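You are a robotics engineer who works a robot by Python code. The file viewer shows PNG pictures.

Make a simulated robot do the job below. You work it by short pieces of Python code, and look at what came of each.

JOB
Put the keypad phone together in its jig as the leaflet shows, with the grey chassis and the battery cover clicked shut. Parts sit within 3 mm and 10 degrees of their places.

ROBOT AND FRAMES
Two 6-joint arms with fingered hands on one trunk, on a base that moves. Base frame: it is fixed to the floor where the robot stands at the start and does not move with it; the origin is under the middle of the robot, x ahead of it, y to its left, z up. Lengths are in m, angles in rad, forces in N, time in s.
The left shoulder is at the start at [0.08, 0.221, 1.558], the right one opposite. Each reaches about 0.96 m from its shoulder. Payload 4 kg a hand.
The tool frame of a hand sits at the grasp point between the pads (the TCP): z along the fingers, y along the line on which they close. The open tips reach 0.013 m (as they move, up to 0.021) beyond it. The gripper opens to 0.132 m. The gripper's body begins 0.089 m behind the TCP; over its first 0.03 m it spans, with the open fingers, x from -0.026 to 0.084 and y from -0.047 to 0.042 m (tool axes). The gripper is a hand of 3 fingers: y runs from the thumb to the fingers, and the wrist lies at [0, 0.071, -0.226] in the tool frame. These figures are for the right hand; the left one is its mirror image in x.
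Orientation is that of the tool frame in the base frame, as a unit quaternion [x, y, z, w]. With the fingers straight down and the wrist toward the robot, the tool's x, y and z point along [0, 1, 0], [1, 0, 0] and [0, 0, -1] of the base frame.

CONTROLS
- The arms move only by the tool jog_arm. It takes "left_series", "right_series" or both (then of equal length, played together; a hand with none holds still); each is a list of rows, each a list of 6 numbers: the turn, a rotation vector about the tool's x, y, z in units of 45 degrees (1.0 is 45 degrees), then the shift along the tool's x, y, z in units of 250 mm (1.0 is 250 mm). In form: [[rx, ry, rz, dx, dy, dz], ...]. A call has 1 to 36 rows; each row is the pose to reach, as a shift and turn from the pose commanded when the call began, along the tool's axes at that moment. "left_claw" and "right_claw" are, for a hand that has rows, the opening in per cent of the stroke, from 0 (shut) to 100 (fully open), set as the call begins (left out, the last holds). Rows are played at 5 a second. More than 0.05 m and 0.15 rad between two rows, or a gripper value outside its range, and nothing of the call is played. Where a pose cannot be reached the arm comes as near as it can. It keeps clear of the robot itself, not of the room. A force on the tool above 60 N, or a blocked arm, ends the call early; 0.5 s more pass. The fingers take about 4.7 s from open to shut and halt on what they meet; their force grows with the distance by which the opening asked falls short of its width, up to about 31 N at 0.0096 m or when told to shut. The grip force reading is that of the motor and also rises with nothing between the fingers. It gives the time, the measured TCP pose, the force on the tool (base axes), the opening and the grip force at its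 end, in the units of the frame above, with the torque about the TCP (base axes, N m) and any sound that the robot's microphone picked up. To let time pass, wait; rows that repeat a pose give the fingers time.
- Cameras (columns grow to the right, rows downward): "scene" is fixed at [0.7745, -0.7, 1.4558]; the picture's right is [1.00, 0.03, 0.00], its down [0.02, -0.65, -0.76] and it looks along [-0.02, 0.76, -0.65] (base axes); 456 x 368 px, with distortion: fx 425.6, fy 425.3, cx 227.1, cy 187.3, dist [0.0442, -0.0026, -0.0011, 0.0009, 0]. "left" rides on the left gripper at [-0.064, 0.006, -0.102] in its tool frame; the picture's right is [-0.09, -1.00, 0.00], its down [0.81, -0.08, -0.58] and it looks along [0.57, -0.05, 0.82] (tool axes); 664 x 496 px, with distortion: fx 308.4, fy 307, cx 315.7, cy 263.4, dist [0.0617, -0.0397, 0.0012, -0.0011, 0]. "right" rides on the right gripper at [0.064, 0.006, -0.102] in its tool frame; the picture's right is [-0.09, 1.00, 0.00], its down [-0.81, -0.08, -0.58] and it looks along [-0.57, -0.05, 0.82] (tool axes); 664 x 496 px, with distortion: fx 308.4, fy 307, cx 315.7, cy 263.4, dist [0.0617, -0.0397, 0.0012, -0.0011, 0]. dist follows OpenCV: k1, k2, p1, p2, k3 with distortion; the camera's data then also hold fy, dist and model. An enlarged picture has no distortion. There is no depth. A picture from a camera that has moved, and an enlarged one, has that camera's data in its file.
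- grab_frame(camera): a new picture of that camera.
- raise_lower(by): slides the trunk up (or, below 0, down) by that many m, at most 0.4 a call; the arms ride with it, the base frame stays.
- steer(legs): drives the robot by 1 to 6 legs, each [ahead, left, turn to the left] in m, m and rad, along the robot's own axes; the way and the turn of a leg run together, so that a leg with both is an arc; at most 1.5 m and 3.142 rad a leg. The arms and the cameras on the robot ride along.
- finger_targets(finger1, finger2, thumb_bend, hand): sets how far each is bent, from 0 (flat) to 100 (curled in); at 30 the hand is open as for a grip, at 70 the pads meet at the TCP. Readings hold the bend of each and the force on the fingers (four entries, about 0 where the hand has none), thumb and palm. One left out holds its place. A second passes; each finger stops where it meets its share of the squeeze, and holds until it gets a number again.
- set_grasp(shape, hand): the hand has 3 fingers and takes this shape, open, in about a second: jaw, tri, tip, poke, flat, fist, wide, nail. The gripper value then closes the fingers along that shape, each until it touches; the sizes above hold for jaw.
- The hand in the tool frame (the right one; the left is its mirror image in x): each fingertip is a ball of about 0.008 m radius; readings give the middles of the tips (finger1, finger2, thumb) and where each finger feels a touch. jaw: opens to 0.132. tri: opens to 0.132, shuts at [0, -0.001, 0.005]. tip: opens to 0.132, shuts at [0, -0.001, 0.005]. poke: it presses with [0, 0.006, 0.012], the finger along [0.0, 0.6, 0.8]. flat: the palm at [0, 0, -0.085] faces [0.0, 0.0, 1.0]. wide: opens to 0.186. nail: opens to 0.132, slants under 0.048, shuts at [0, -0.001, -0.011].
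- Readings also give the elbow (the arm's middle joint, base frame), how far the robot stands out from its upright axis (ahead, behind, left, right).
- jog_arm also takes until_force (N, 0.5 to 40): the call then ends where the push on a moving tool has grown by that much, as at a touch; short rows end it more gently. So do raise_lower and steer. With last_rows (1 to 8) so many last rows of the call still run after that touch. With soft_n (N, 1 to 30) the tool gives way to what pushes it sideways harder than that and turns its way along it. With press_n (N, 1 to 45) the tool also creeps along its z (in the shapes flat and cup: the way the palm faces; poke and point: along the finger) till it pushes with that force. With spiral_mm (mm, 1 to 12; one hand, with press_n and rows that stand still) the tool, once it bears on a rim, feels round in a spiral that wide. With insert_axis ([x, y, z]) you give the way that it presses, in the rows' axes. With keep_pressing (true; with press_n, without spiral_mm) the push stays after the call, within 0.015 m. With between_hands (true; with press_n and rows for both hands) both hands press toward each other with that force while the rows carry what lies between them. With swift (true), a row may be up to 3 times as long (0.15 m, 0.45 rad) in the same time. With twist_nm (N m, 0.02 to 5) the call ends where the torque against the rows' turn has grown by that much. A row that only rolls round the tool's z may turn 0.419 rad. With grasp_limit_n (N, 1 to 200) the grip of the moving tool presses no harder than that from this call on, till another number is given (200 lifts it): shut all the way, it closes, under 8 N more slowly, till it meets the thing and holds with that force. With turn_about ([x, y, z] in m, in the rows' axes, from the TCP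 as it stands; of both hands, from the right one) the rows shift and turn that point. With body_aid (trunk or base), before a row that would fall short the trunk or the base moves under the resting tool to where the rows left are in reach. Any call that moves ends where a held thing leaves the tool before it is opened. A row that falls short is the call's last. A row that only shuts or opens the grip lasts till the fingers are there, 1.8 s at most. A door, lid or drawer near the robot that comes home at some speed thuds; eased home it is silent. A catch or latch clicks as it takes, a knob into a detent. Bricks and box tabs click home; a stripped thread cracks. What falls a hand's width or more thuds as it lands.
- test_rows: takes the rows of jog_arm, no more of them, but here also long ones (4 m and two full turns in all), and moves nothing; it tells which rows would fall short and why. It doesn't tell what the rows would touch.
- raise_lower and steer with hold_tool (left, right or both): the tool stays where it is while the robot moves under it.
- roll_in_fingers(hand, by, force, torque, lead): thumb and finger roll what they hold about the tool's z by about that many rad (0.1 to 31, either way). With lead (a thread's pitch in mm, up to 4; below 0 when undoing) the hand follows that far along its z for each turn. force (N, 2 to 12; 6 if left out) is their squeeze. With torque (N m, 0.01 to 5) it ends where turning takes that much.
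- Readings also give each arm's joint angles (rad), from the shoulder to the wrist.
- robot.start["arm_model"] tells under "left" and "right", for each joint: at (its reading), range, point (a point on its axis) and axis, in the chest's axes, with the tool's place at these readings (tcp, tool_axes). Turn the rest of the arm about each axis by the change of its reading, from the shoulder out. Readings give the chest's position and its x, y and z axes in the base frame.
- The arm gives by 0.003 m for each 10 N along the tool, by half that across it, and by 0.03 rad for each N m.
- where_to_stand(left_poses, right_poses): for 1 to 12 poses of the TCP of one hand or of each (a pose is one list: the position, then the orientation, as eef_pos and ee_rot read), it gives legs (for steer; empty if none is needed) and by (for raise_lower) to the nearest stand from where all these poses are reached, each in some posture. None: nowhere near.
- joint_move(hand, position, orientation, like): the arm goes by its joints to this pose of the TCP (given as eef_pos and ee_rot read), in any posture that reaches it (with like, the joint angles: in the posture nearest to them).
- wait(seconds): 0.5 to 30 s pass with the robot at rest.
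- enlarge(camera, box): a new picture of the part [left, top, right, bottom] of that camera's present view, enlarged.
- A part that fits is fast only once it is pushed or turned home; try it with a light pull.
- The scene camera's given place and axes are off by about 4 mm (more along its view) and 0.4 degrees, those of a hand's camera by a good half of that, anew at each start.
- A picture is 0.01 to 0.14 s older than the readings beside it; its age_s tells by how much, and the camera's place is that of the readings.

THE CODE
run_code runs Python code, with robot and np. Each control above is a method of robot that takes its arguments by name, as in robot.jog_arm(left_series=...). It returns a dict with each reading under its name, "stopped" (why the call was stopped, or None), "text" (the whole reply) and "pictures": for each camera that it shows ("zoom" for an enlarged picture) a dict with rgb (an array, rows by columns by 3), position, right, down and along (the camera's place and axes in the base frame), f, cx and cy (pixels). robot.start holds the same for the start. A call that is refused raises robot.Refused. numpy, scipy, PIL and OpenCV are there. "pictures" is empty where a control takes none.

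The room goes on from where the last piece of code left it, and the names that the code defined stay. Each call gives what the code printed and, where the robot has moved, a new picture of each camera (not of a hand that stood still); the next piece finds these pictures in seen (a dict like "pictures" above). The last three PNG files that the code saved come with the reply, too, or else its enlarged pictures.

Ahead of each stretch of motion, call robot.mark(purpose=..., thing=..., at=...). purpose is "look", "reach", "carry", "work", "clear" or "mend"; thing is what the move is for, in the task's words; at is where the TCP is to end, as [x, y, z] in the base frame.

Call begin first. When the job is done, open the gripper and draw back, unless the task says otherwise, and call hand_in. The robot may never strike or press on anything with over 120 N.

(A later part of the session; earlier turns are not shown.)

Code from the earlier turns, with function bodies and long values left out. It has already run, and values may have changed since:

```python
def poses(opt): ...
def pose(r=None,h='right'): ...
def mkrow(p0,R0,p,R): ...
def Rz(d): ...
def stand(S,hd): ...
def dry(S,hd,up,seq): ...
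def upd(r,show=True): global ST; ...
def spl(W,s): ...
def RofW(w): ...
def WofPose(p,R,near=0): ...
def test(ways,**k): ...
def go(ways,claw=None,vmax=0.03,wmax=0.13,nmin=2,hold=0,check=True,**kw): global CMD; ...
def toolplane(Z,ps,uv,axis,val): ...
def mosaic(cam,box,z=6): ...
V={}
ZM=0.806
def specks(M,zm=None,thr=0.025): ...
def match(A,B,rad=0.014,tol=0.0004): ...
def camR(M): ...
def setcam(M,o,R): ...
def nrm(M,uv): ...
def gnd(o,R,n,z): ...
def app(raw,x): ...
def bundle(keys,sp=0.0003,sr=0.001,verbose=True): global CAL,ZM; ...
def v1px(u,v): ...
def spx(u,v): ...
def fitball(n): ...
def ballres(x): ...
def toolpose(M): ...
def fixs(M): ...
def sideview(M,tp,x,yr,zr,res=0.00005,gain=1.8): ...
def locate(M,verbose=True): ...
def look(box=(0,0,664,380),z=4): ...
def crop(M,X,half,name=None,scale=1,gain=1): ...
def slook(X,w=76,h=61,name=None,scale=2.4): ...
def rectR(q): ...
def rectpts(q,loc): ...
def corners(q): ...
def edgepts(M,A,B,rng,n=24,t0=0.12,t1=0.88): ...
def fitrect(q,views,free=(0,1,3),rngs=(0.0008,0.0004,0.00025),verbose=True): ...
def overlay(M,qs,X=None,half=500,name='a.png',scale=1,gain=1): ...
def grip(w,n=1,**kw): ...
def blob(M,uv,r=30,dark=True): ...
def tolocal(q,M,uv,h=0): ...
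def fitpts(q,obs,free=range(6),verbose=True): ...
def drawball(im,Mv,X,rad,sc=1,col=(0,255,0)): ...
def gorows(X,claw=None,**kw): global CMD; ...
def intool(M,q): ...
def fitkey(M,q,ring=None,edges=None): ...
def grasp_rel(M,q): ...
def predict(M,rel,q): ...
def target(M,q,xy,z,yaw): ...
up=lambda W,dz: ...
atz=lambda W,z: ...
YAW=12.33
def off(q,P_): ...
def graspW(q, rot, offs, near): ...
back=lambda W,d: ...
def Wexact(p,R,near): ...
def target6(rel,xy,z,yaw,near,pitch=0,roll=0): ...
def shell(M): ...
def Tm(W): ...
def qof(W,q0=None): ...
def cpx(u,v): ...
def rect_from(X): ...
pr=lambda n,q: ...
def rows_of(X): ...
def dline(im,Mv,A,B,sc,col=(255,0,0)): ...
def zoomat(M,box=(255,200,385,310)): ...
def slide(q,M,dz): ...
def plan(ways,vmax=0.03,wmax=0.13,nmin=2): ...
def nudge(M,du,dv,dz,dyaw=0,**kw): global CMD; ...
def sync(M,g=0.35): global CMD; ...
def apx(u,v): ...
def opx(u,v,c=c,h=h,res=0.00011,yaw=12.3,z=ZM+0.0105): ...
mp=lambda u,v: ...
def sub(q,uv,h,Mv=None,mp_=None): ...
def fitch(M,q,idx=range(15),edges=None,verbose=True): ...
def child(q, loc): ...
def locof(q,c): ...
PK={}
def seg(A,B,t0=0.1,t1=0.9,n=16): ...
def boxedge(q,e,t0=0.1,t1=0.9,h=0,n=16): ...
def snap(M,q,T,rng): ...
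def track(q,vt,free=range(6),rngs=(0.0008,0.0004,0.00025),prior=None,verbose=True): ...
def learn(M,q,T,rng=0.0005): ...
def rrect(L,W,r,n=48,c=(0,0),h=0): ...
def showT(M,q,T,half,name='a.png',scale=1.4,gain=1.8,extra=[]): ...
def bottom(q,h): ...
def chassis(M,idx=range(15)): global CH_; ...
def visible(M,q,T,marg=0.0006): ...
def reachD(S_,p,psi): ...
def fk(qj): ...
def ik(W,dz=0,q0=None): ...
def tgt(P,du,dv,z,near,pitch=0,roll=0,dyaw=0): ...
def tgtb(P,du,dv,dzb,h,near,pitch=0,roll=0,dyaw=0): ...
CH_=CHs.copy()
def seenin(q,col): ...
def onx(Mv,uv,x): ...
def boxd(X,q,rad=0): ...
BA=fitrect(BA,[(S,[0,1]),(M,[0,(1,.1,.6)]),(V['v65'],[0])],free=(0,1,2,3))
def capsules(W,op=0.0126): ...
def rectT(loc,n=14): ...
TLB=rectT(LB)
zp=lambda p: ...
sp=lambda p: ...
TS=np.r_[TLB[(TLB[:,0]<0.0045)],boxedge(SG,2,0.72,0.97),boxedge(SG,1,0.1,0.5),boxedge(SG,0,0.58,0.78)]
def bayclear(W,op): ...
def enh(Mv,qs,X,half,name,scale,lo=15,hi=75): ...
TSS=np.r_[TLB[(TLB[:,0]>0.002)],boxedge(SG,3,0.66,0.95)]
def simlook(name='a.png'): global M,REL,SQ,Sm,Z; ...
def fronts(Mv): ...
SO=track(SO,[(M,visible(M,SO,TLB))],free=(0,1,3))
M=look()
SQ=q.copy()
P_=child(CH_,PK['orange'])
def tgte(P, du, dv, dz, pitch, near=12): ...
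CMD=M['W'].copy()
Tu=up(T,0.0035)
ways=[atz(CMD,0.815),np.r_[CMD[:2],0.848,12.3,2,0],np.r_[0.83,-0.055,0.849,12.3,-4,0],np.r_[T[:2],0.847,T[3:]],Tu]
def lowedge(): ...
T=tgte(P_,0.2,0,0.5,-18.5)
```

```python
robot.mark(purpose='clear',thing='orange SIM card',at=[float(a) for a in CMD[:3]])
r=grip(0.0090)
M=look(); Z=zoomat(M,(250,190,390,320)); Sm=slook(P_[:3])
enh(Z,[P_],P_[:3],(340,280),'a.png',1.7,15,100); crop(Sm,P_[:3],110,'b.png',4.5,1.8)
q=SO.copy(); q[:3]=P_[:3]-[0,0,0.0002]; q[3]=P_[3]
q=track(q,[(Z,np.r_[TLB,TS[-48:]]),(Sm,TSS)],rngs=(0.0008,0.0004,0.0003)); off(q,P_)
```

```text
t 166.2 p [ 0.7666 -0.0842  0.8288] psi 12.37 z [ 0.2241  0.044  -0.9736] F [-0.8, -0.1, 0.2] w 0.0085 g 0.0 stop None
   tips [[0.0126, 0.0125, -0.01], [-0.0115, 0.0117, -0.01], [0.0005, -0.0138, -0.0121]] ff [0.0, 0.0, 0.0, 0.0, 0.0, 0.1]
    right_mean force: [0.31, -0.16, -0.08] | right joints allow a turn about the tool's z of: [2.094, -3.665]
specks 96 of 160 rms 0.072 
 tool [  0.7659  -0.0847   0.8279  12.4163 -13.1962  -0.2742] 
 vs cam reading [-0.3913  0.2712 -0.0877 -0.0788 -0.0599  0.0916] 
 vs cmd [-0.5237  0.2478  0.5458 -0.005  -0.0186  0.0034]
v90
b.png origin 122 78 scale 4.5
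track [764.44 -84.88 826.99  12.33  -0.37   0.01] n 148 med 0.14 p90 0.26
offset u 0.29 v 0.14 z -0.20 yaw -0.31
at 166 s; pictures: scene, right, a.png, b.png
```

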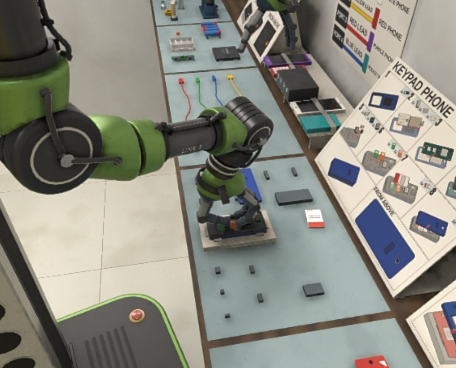

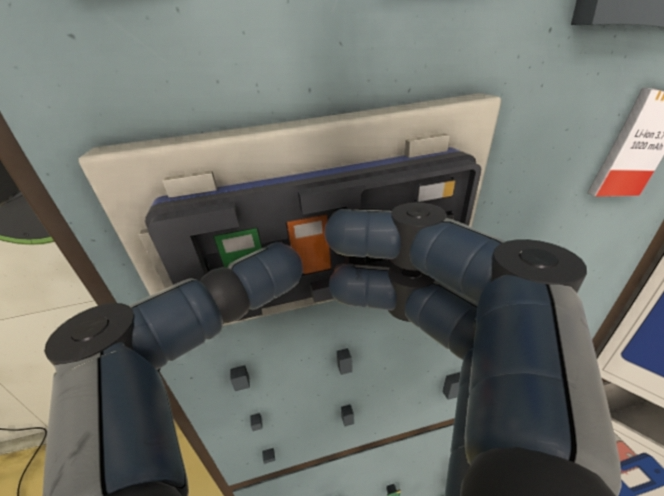

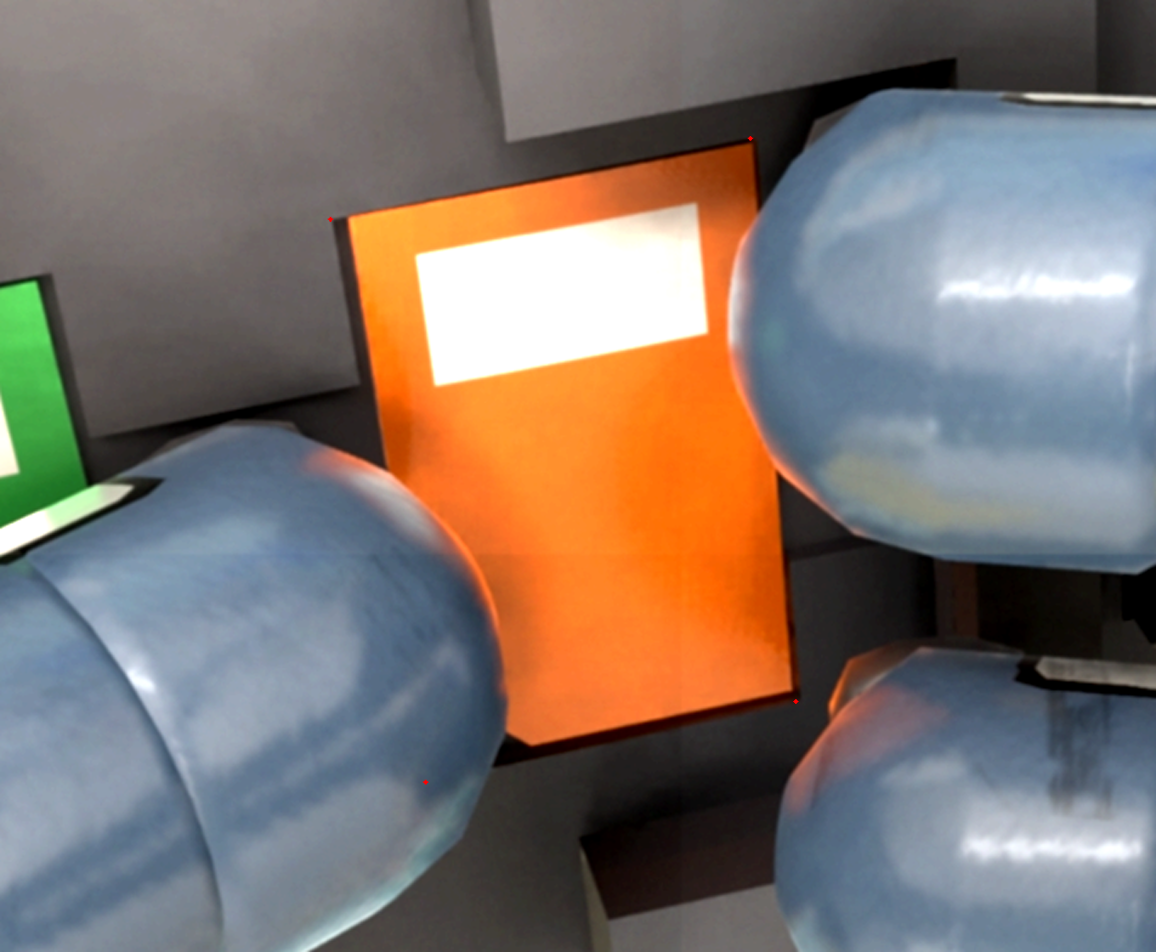

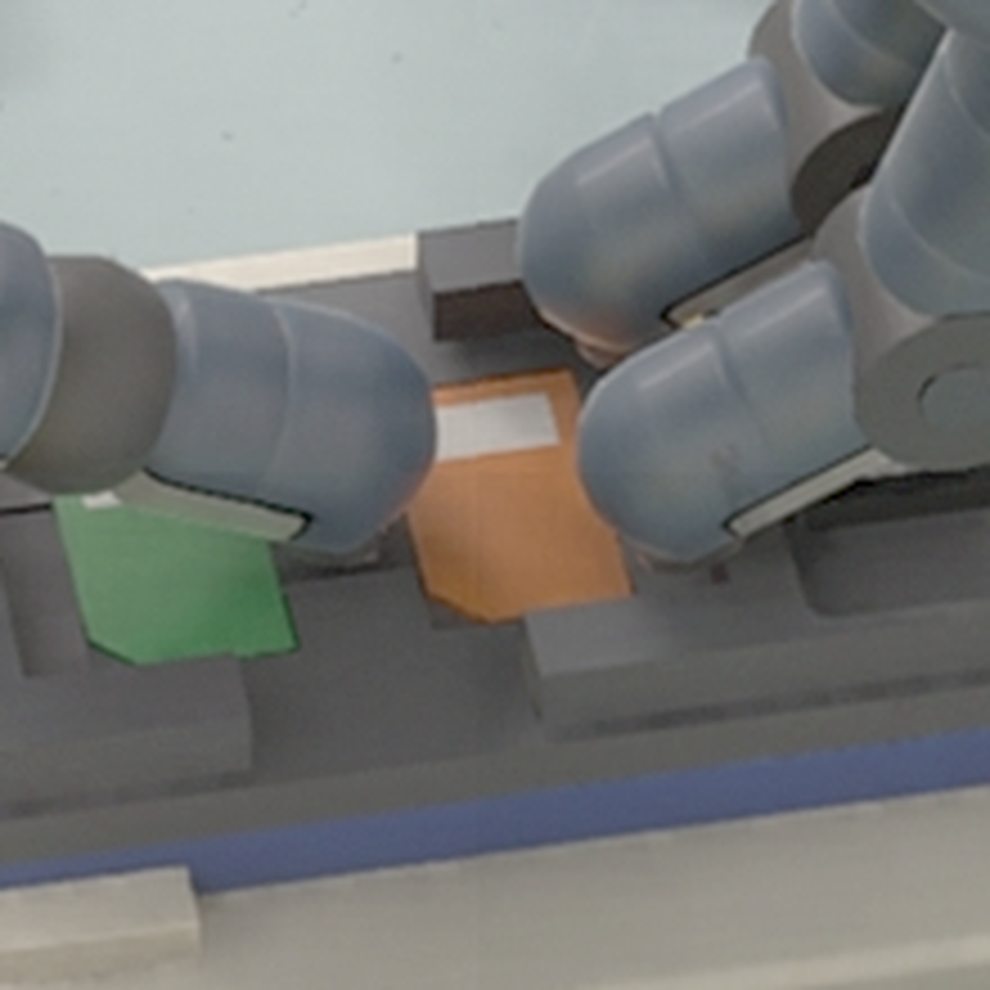

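```python
Sb=slook(BA[:3])
BA=fitrect(BA,[(Sb,[0,1]),(V['v74'],[1,2]),(V['v71'],[0,(1,.1,.6)]),(V['v65'],[0]),(V['v77'],[(1,.4,.9),2]),(M,[2])],free=(0,1,2,3,6))
overlay(V['v74'],[BA,bottom(BA,BA[2]-ZM)],None,520,'a.png',1.1); overlay(Sb,[BA,bottom(BA,BA[2]-ZM)],None,110,'b.png',4.5)
sync(M,0.5)
G=graspW(BA,90,[0,-0.0016,-0.0049],183); G[4]=0.5; print(G)
ways=[np.r_[CMD[:2],0.848,12.4,-11,0],np.r_[0.82,-0.072,0.85,55,-3,0],np.r_[0.90,-0.05,0.855,140,0,0],np.r_[G[:2],0.85,G[3:]],atz(G,0.822)]
for x in plan(ways,0.03,0.14): print(x,round(boxd(capsules(x,.009),CH_,0.005)*1000,1),ik(x)[1].min().round(3))
test(ways,vmax=0.03,wmax=0.14)
```

```text
fit [938.93 -40.11 807.23  93.14   0.     0.    52.48  33.8 ] res px [(0, 24, 0.2), (1, 24, 0.0), (1, 24, 0.0), (2, 24, 0.7), (0, 24, 0.1), (1, 24, 0.0), (0, 24, 0.5), (1, 24, 0.1), (2, 24, 0.4), (2, 24, 0.3)]
a.png origin 1589 0 scale 1.1
b.png origin 119 75 scale 4.5
[  0.9373  -0.0402   0.8023 183.1378   0.5      0.    ]
[  0.7678  -0.0844   0.8367  13.7608 -11.9725  -0.1541] 3.0 0.223
[  0.774   -0.083    0.844   18.6137 -10.2974  -0.0583] 10.8 0.156
[ 0.7835 -0.0807  0.8478 26.1149 -8.5101 -0.0107] 15.1 0.095
[ 0.793  -0.0784  0.849  33.6781 -7.0041 -0.    ] 16.7 0.056
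[ 0.8023 -0.0762  0.8494 41.2873 -5.7508  0.    ] 17.4 0.035
[ 0.811  -0.074   0.8498 48.9354 -4.7612  0.    ] 18.1 0.028
[ 0.8194 -0.0719  0.8502 56.6056 -3.9586  0.    ] 18.7 0.034
[ 0.8274 -0.0698  0.8506 64.2893 -3.2973  0.    ] 19.3 0.052
[ 0.8352 -0.0677  0.851  71.9821 -2.7477  0.    ] 19.8 0.08
[ 0.8429 -0.0657  0.8515 79.6803 -2.2889  0.    ] 22.2 0.118
[ 0.8504 -0.0636  0.8519 87.3831 -1.906   0.    ] 26.0 0.164
[ 0.8577 -0.0616  0.8524 95.0886 -1.5878  0.    ] 29.3 0.217
[  0.865   -0.0596   0.8528 102.7968  -1.3151   0.    ] 33.2 0.278
[  0.8722  -0.0577   0.8532 110.5048  -1.054    0.    ] 37.6 0.346
[  0.8794  -0.0557   0.8535 118.2129  -0.8036   0.    ] 41.7 0.419
[  0.8865  -0.0537   0.8537 125.9213  -0.566    0.    ] 44.8 0.499
[  0.8936  -0.0518   0.8537 133.6305  -0.3438   0.    ] 47.1 0.583
[  0.9007  -0.0499   0.8537 141.3395  -0.1406   0.    ] 50.0 0.672
[  0.9076  -0.048    0.8535 149.0502   0.0379   0.    ] 53.4 0.766
[  0.9145  -0.0462   0.853  156.7609   0.183    0.    ] 57.5 0.862
[  0.9212  -0.0444   0.852  164.4724   0.2837   0.    ] 61.8 0.96
[  0.9279  -0.0427   0.849  172.1839   0.373    0.    ] 66.0 0.998
[  0.9339  -0.0411   0.8414 179.1243   0.4535   0.    ] 68.3 0.873
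[  0.937   -0.0403   0.8286 182.7982   0.4961   0.    ] 65.7 0.823
[  0.9373  -0.0402   0.8229 183.1326   0.4999   0.    ] 63.4 0.832
[  0.9373  -0.0402   0.822  183.1378   0.5      0.    ] 63.0 0.834
26 rows: every row is in reach
at 166 s; pictures: scene, a.png, b.png
```

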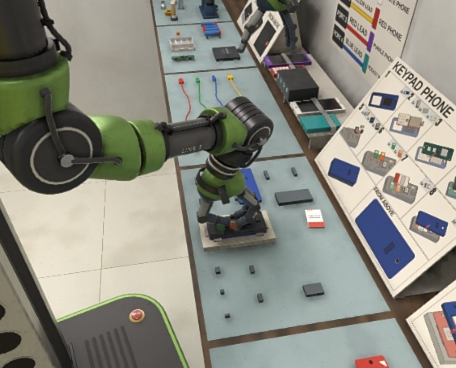

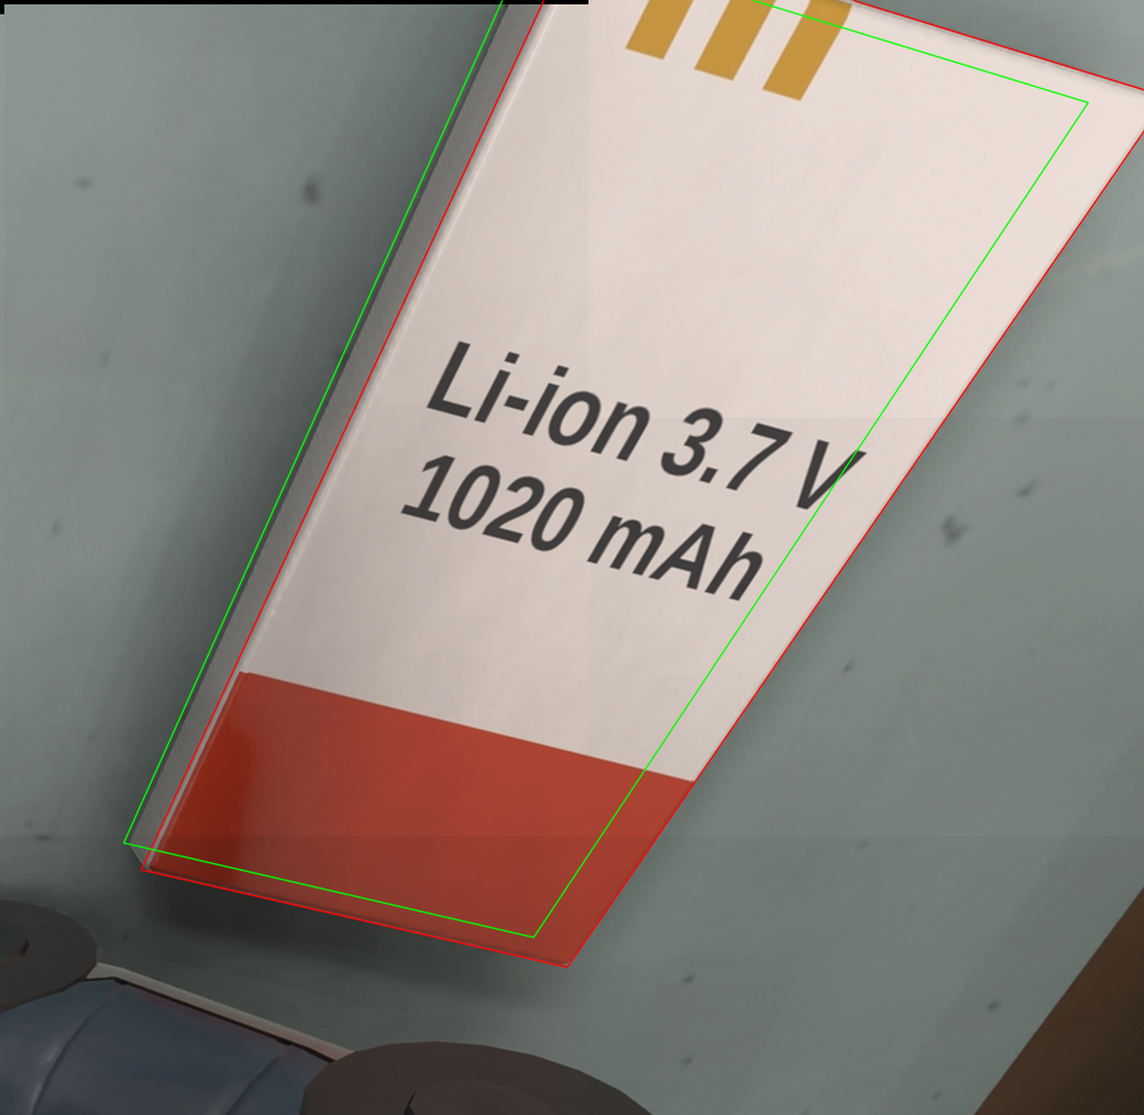

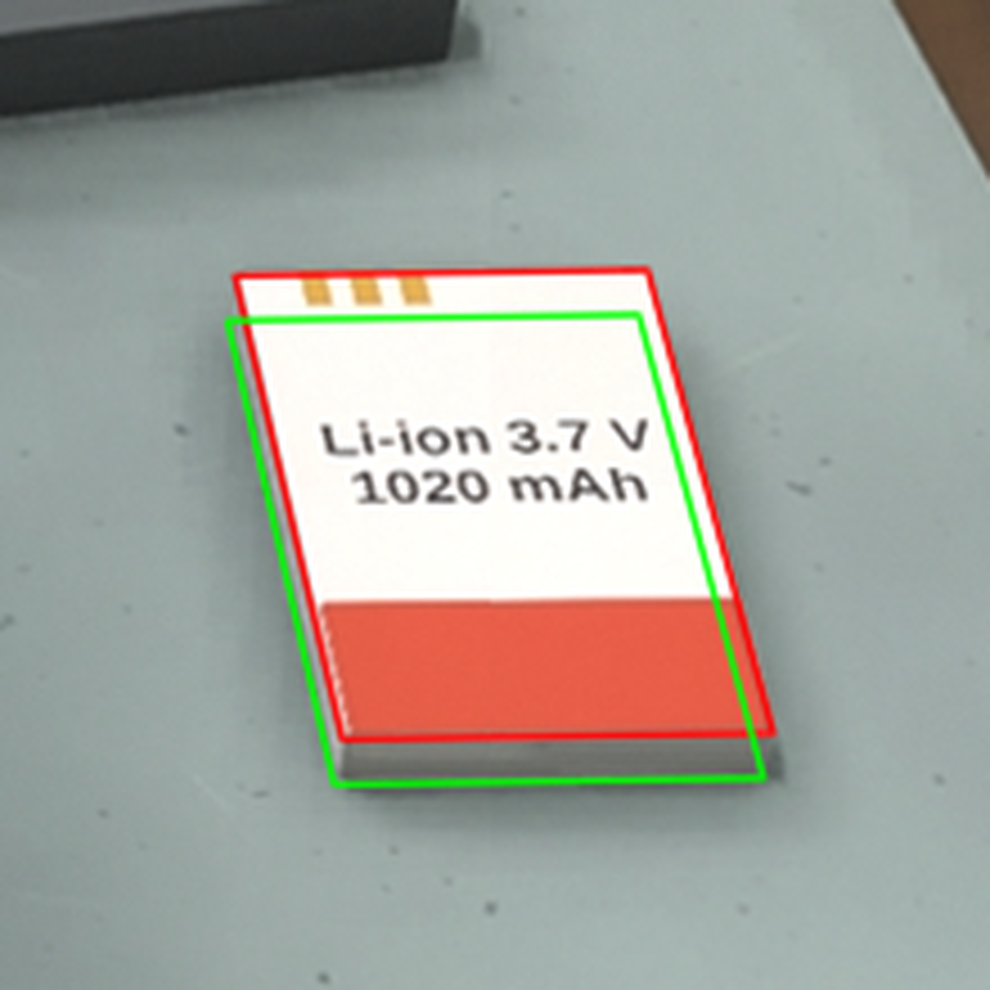

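```python
BA[2]=0.8074; BA[6]=0.0528
G=graspW(BA,90,[0,-0.0016,-0.0049],183); G[4]=0.5
robot.mark(purpose='reach',thing='battery',at=[float(a) for a in G[:3]])
r=go(ways,vmax=0.03,wmax=0.14)
M=look(); print(intool(M,BA))
overlay(M,[BA],None,450,'a.png',1.2,1.3)
Sp2=slook(CH_[:3],name='b.png')
```

```text
t 171.7 p [ 0.9364 -0.0391  0.8233] psi -176.76 z [ 0.007   0.0016 -1.    ] F [0.3, 0.1, 0.5] w 0.0093 g 0.1 stop None
   tips [[0.012, 0.0127, -0.0114], [-0.0118, 0.0128, -0.0101], [0.0005, -0.0138, -0.0121]] ff [0.1, 0.0, 0.0, 0.0, 0.0, 0.1]
    right joints allow a turn about the tool's z of: [2.094, -0.349]
    err [-0.0009  0.0011  0.0013  0.103  -0.0928 -0.0695]
specks 72 of 118 rms 0.073 
 tool [  0.9368  -0.0397   0.8226 183.2278   0.3096  -0.0123] 
 vs cam reading [-0.5273 -0.7533  1.2523 -0.049   0.0767  0.092 ] 
 vs cmd [-0.5256  0.4906  0.5942  0.09   -0.1904 -0.0123]
v91
[ 0.0005 -0.002   0.0152]
a.png origin 789 461 scale 1.2
at 172 s; pictures: scene, right, a.png, b.png
```

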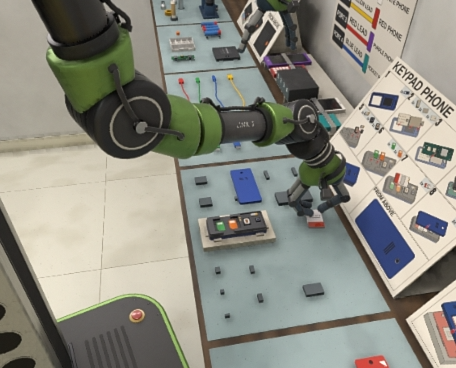

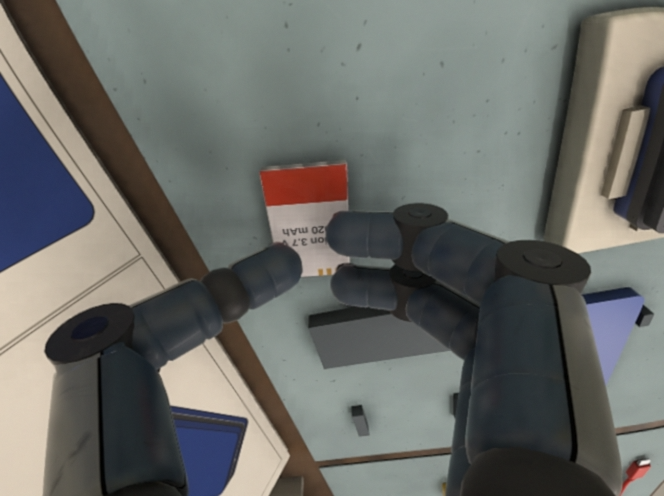

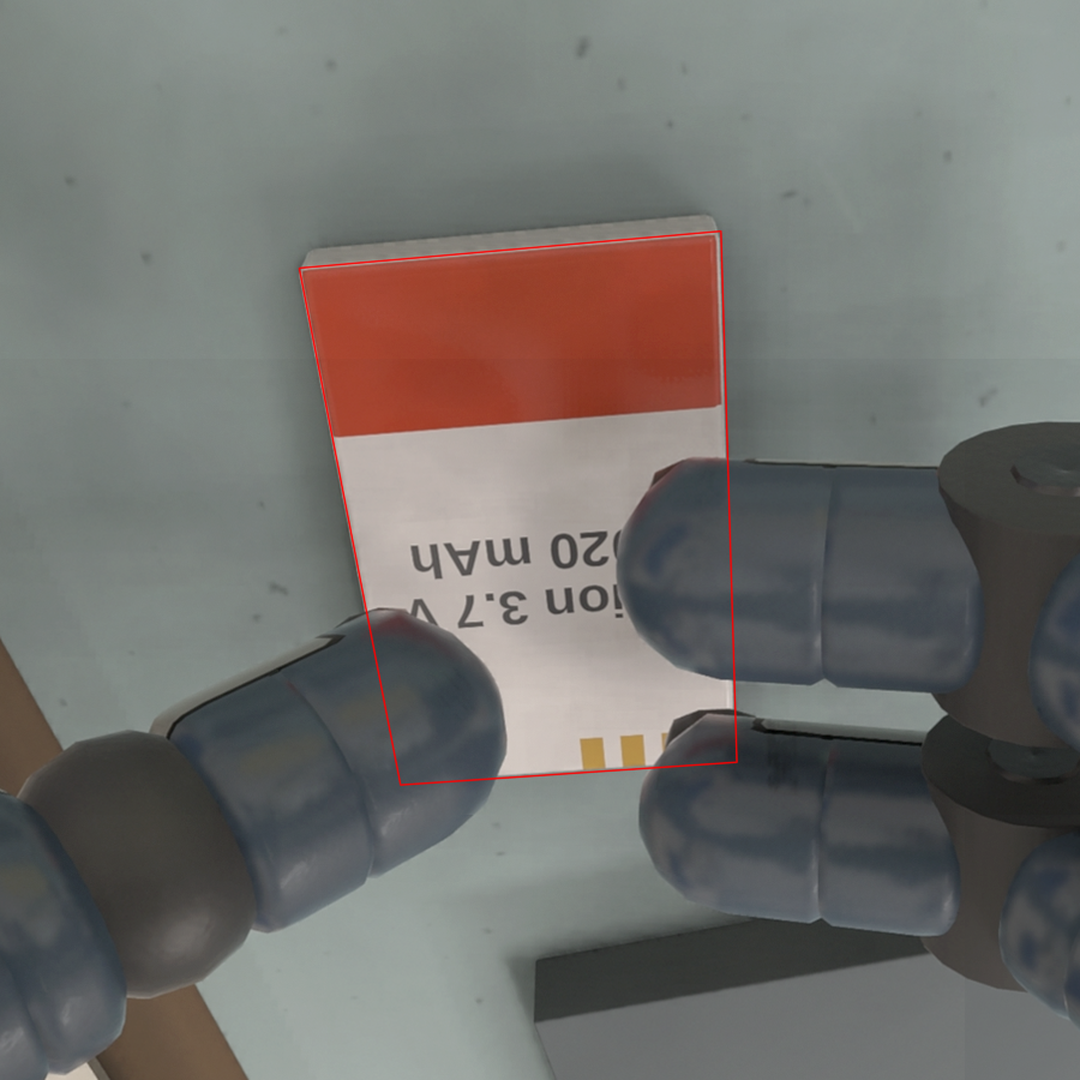

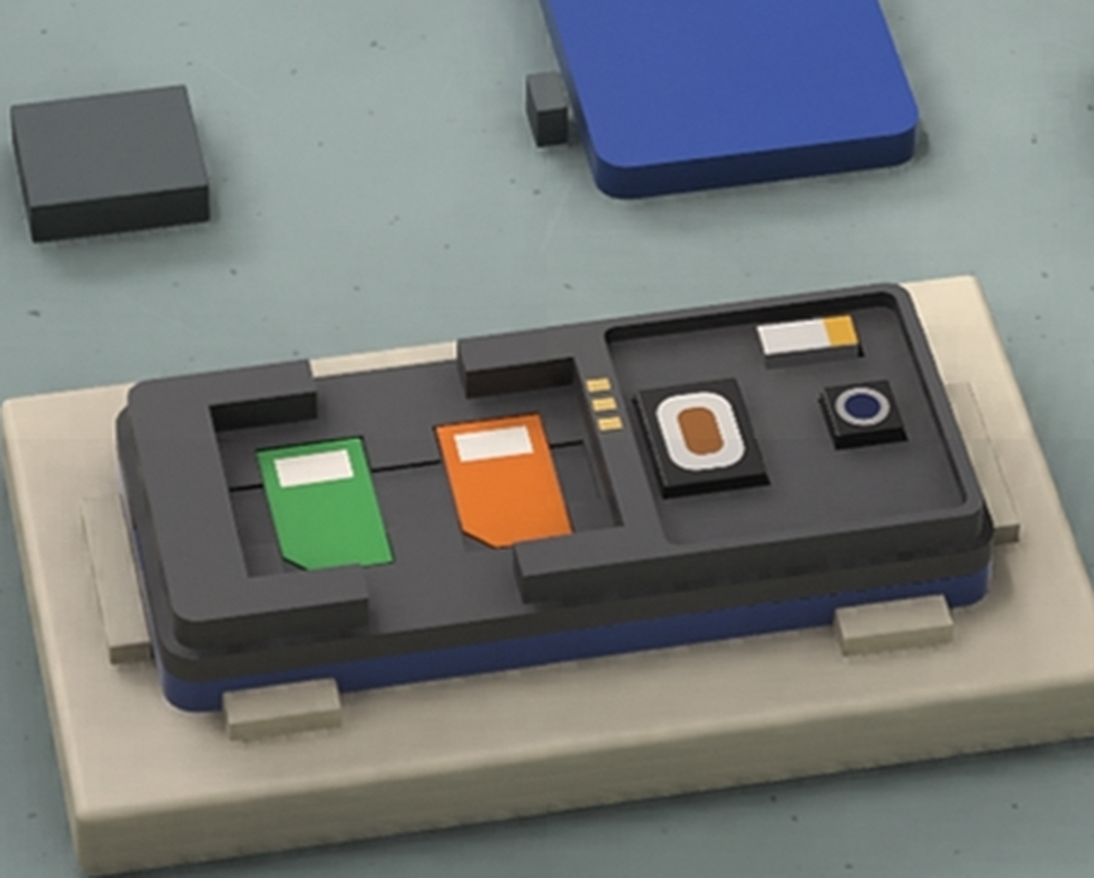

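```python
sync(M,0.5)
r=go([G],claw=0.033,vmax=0.0042,nmin=9)
M=look(); print(intool(M,BA))
overlay(M,[BA],None,480,'a.png',1.15,1.3)
```

```text
t 173.6 p [ 0.9377 -0.04    0.8022] psi -176.84 z [ 0.0126  0.0046 -0.9999] F [-0.1, -0.2, 0.5] w 0.0331 g 0.2 stop None
   tips [[0.0115, 0.0245, -0.0113], [-0.0128, 0.0244, -0.0111], [0.0005, -0.0259, -0.0125]] ff [0.1, 0.0, 0.0, 0.1, 0.0, 0.1]
    right joints allow a turn about the tool's z of: [1.571, -0.349]
    err [ 0.0004  0.0002 -0.0003  0.0242  0.236  -0.223 ]
specks 53 of 84 rms 0.081 
 tool [  0.9372  -0.0401   0.8024 183.1105   0.8238  -0.0088] 
 vs cam reading [-1.1638 -0.8822  0.7362 -0.0374  0.0209 -0.0319] 
 vs cmd [-0.0918  0.0849 -0.0956 -0.0273  0.3238 -0.0088]
v92
[ 0.0001 -0.0018 -0.005 ]
a.png origin 759 538 scale 1.15
at 174 s; pictures: scene, right, a.png
```

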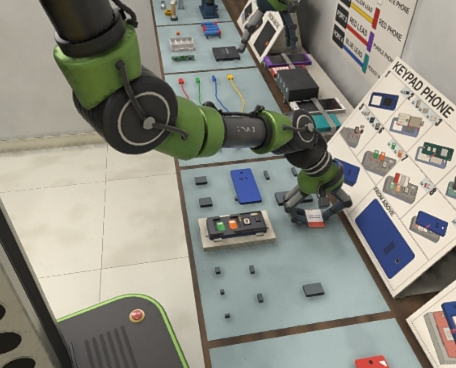

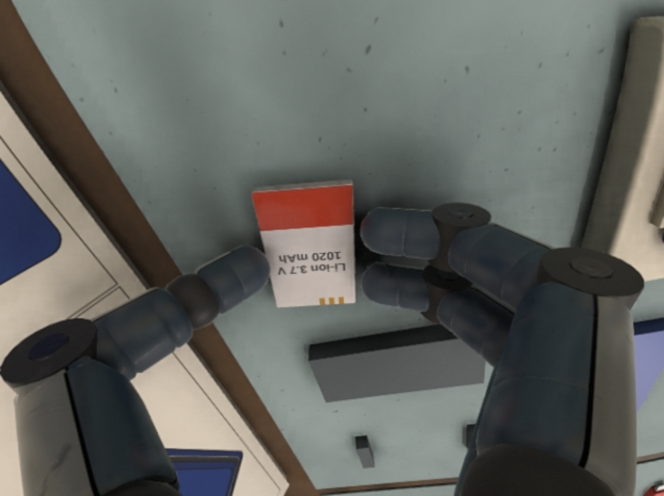

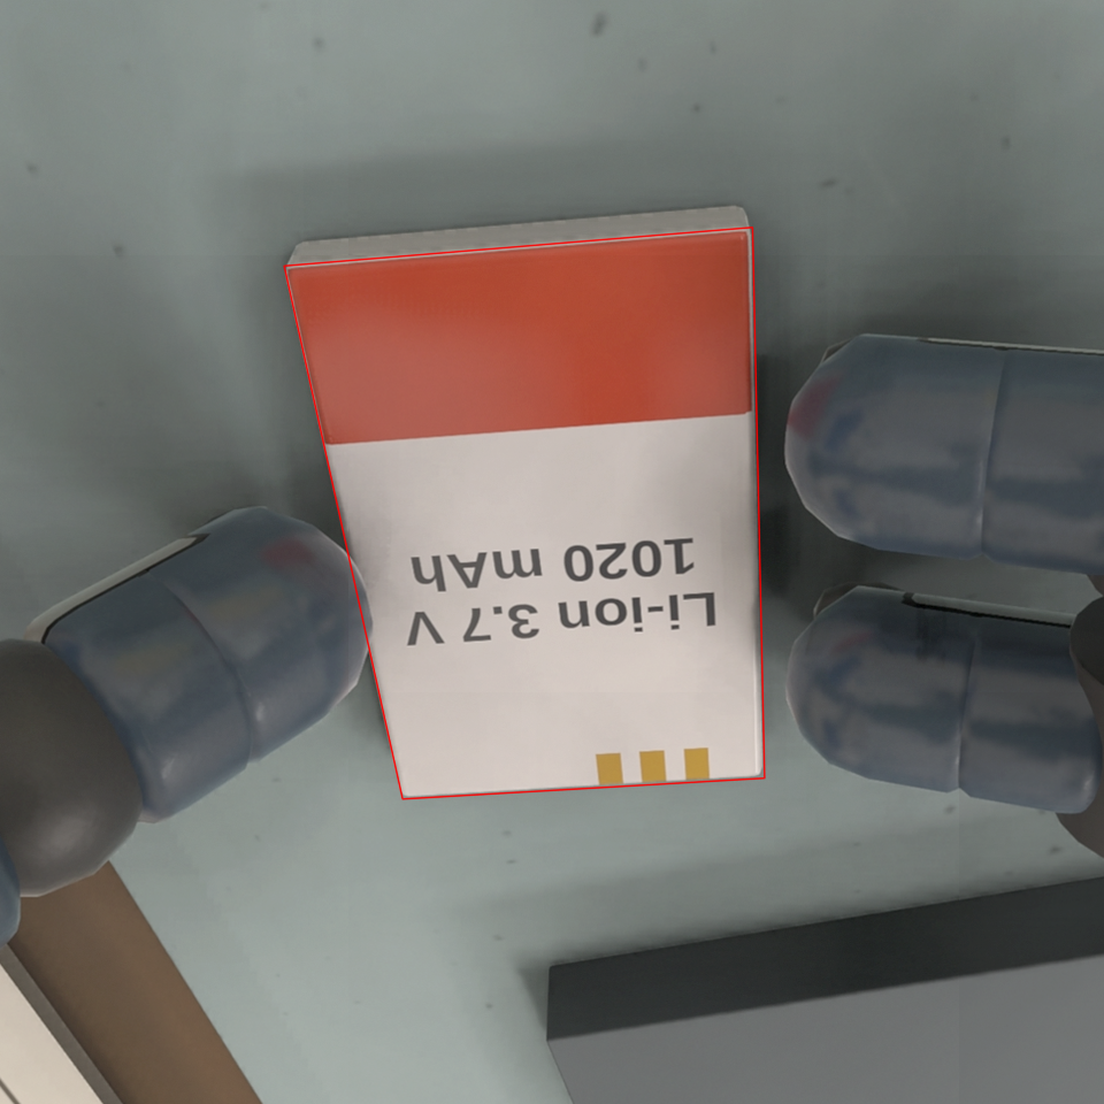

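```python
ub=tolocal(BA,M,np.array([540,428])/1.15+[759,538],0)[0]; print(ub)
TB=np.r_[seg([ub,-0.015,0],[ub,0.015,0],0,1,24),seg([-0.0262,-0.015,0],[-0.0262,0.015,0],0,1,24),boxedge(BA,1,0.76,0.96),boxedge(BA,3,0.04,0.22),boxedge(BA,0,0.55,0.9),boxedge(BA,1,0.03,0.12,n=8)]
TB=learn(M,BA,TB,0.0004)
TBS=learn(Sb,BA,np.r_[seg([ub,-0.01,0],[ub,0.012,0],0,1,16),boxedge(BA,0,0.55,0.9)],0.0006)
r=grip(0.019,grasp_limit_n=7)
M=look(); BQ=track(BA,[(M,TB)],prior=[.001,.001,.0002,5,0.5,0.5]); print(intool(M,BQ)); REL=grasp_rel(M,BQ)
showT(M,BQ,TB,480,'a.png',1.15,1.3)
P_=child(CH_,PK['bay']); P_[:3]+=Rz(YAW)@np.array([0.00007,0,0])
sync(M,0.5)
T=tgtb(P_,0,0,-2.0,0.0052,102); Tu=up(T,0.005); print(T)
ways=[atz(CMD,0.825),np.r_[CMD[:2]+[-0.005,0],0.853,178,0,0],np.r_[0.84,-0.065,0.856,135,0,0],np.r_[T[:2],0.853,T[3:]],Tu]
for x in plan(ways,0.025): print(x,round(boxd(capsules(x,.024),CH_,0.005)*1000,1),ik(x)[1].min().round(3))
test(ways,vmax=0.025)
```

```text
-0.011606121192467692
t 174.6 p [ 0.9374 -0.04    0.8026] psi -176.84 z [ 0.0126  0.0046 -0.9999] F [-0.4, 0.6, -0.1] w 0.025 g 7.5 stop None
   tips [[0.0115, 0.0196, -0.0108], [-0.0121, 0.02, -0.0108], [-0.0002, -0.02, -0.0129]] ff [2.4, 2.2, 0.0, 0.0, 4.8, 0.0]
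    right_mean force: [0.02, 0.08, 0.78] | right_touch: [[0.0117, 0.0148, -0.0038], [-0.0113, 0.0154, -0.0042], [-0.0013, -0.0188, -0.0031]] | right joints allow a turn about the tool's z of: [1.571, -0.349]
specks 49 of 75 rms 0.081 
 tool [  0.937   -0.0401   0.8028 183.127    0.8435   0.0167] 
 vs cam reading [-1.1801 -0.8765  0.7206 -0.035   0.0144 -0.0212] 
 vs cmd [-0.3758  0.0678  0.2758 -0.0108  0.3435  0.0167]
v93
track [938.12 -39.97 807.13  93.19  -0.31   0.61] n 110 med 0.14 p90 0.33
[-0.0001 -0.0012 -0.0043]
a.png origin 765 535 scale 1.15
[  0.7513  -0.0868   0.8318 102.5723   1.4525   0.3242]
[  0.9371  -0.0402   0.8106 183.0425   0.7278   0.0115] 53.5 0.879
[  0.9362  -0.0402   0.8266 182.1975   0.6058   0.0095] 58.9 0.847
[  0.9292  -0.0413   0.8463 177.3157   0.1812   0.0029] 60.0 0.899
[  0.915   -0.0449   0.8515 170.1805   0.0542   0.0009] 50.4 1.017
[  0.9     -0.0488   0.8537 163.044    0.01     0.0002] 41.2 0.914
[  0.8848  -0.0529   0.8545 155.9072   0.0001   0.    ] 33.9 0.812
[  0.8692  -0.0571   0.855  148.7707   0.0246   0.0055] 29.5 0.711
[  0.853   -0.0614   0.8552 141.6346   0.0951   0.0212] 25.4 0.61
[  0.836   -0.0658   0.8552 134.4993   0.2186   0.0488] 25.0 0.511
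[  0.8183  -0.0703   0.8551 127.3654   0.4041   0.0902] 24.7 0.415
[  0.7996  -0.0749   0.8546 120.2338   0.6633   0.148 ] 24.2 0.321
[  0.7801  -0.0797   0.8534 113.1045   0.9807   0.2189] 22.8 0.234
[  0.7625  -0.084    0.8494 106.6884   1.2681   0.283 ] 18.7 0.17
[  0.7527  -0.0865   0.8421 103.0781   1.4298   0.3191] 11.3 0.151
[  0.7513  -0.0868   0.8376 102.5804   1.4521   0.3241] 6.8 0.158
[  0.7513  -0.0868   0.8368 102.5723   1.4525   0.3242] 6.1 0.16
16 rows: every row is in reach
at 175 s; pictures: scene, right, a.png
```

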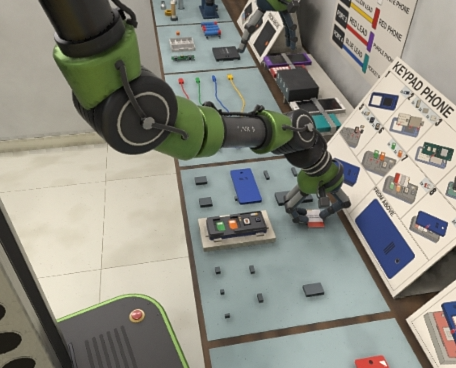

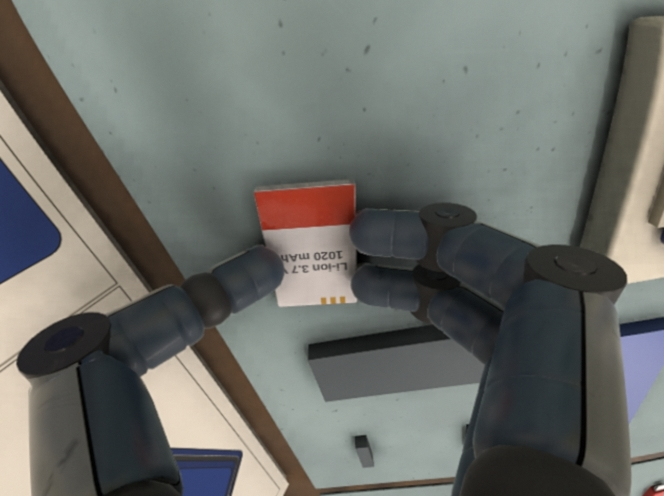

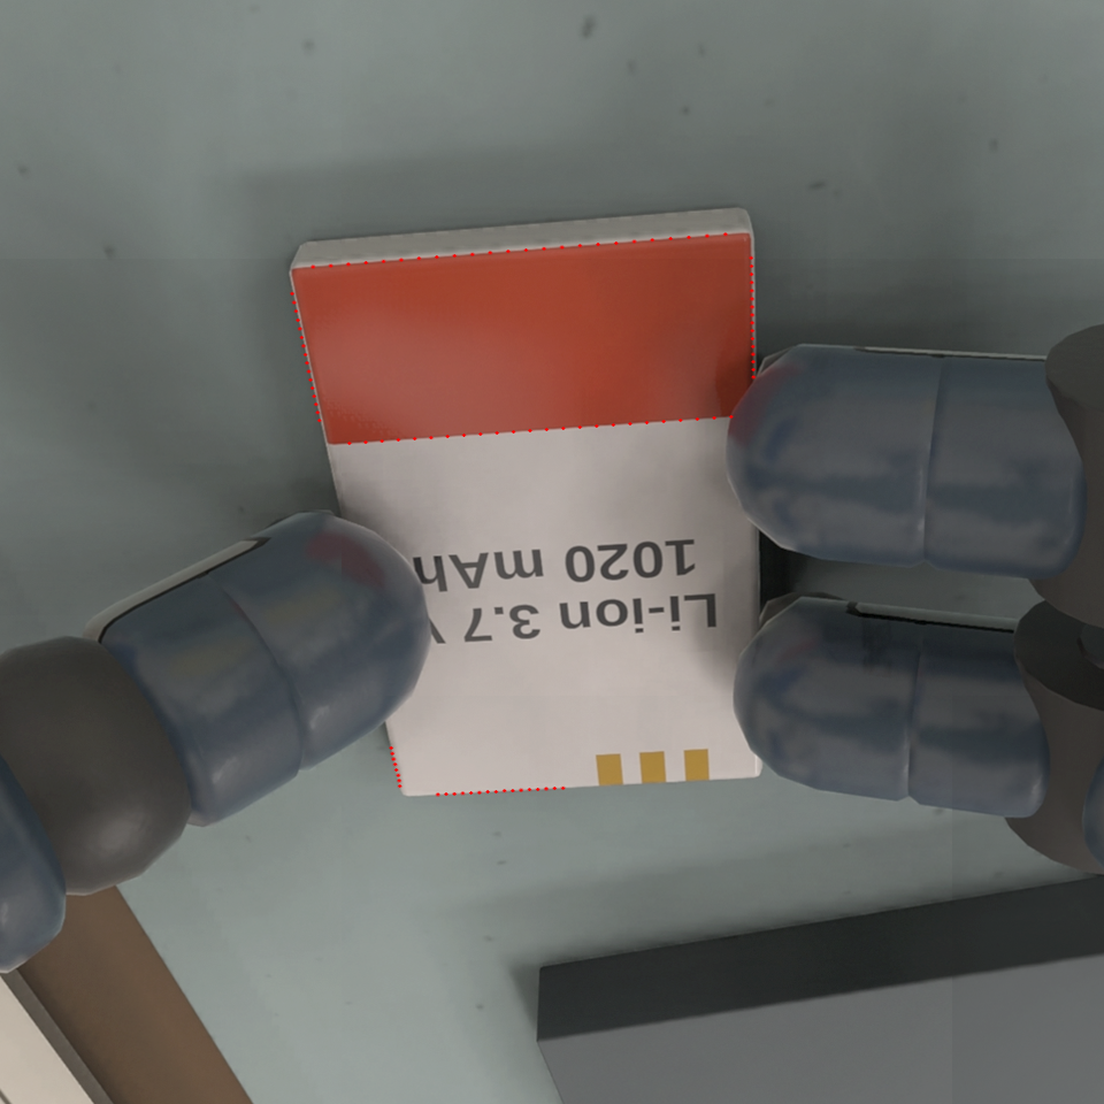

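```python
robot.mark(purpose='carry',thing='battery',at=[float(a) for a in T[:3]])
ways[-1]=up(T,0.006)
r=go(ways,vmax=0.022)
def batlook():
    global M,BQ,Sm,REL
    M=look(); Sm=slook(P_[:3])
    q=track(predict(M,REL,BQ),[(M,TB)],prior=[.001,.001,.0005,5,2,2],rngs=(0.0006,0.0003,0.0002)); off(bottom(q,0.0052),P_)
    print(intool(M,q)); BQ=q; REL=grasp_rel(M,q); showT(M,q,TB,480,'a.png',1.15,1.8,extra=[P_])
    overlay(Sm,[q,bottom(q,0.0052),P_],None,130,'b.png',4,1.5)
batlook()
```

```text
t 178.3 p [ 0.7519 -0.0848  0.8373] psi 102.75 z [-0.0031 -0.0265 -0.9996] F [0.4, 0.8, -1.0] w 0.0248 g 6.8 stop None
   tips [[0.0115, 0.0196, -0.0108], [-0.0121, 0.02, -0.0108], [-0.0002, -0.02, -0.0129]] ff [2.3, 2.7, 0.1, 0.0, 5.5, 0.1]
    right_touch: [[0.0129, 0.0154, -0.0033], [-0.0103, 0.0156, -0.0035], [-0.0016, -0.0188, -0.0028]] | right joints allow a turn about the tool's z of: [0.524, -2.094]
    err [ 0.0006  0.002  -0.0005  0.1714 -0.0105  0.1827]
specks 120 of 180 rms 0.067 
 tool [  0.752   -0.0857   0.8366 102.7468   1.4012   0.6663] 
 vs cam reading [-0.0577 -0.635   0.4617  0.0451  0.0389  0.044 ] 
 vs cmd [ 0.7706  1.0682 -1.1949  0.1745 -0.0513  0.3421]
v94
track [752.24 -86.77 841.12  12.6    0.3   -0.83] n 110 med 0.06 p90 0.26
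offset u 0.80 v 0.87 z 2.92 yaw -0.03
[ 0.0001 -0.0012 -0.0045]
a.png origin 765 534 scale 1.15
b.png origin 103 38 scale 4
at 178 s; pictures: scene, right, a.png, b.png
```

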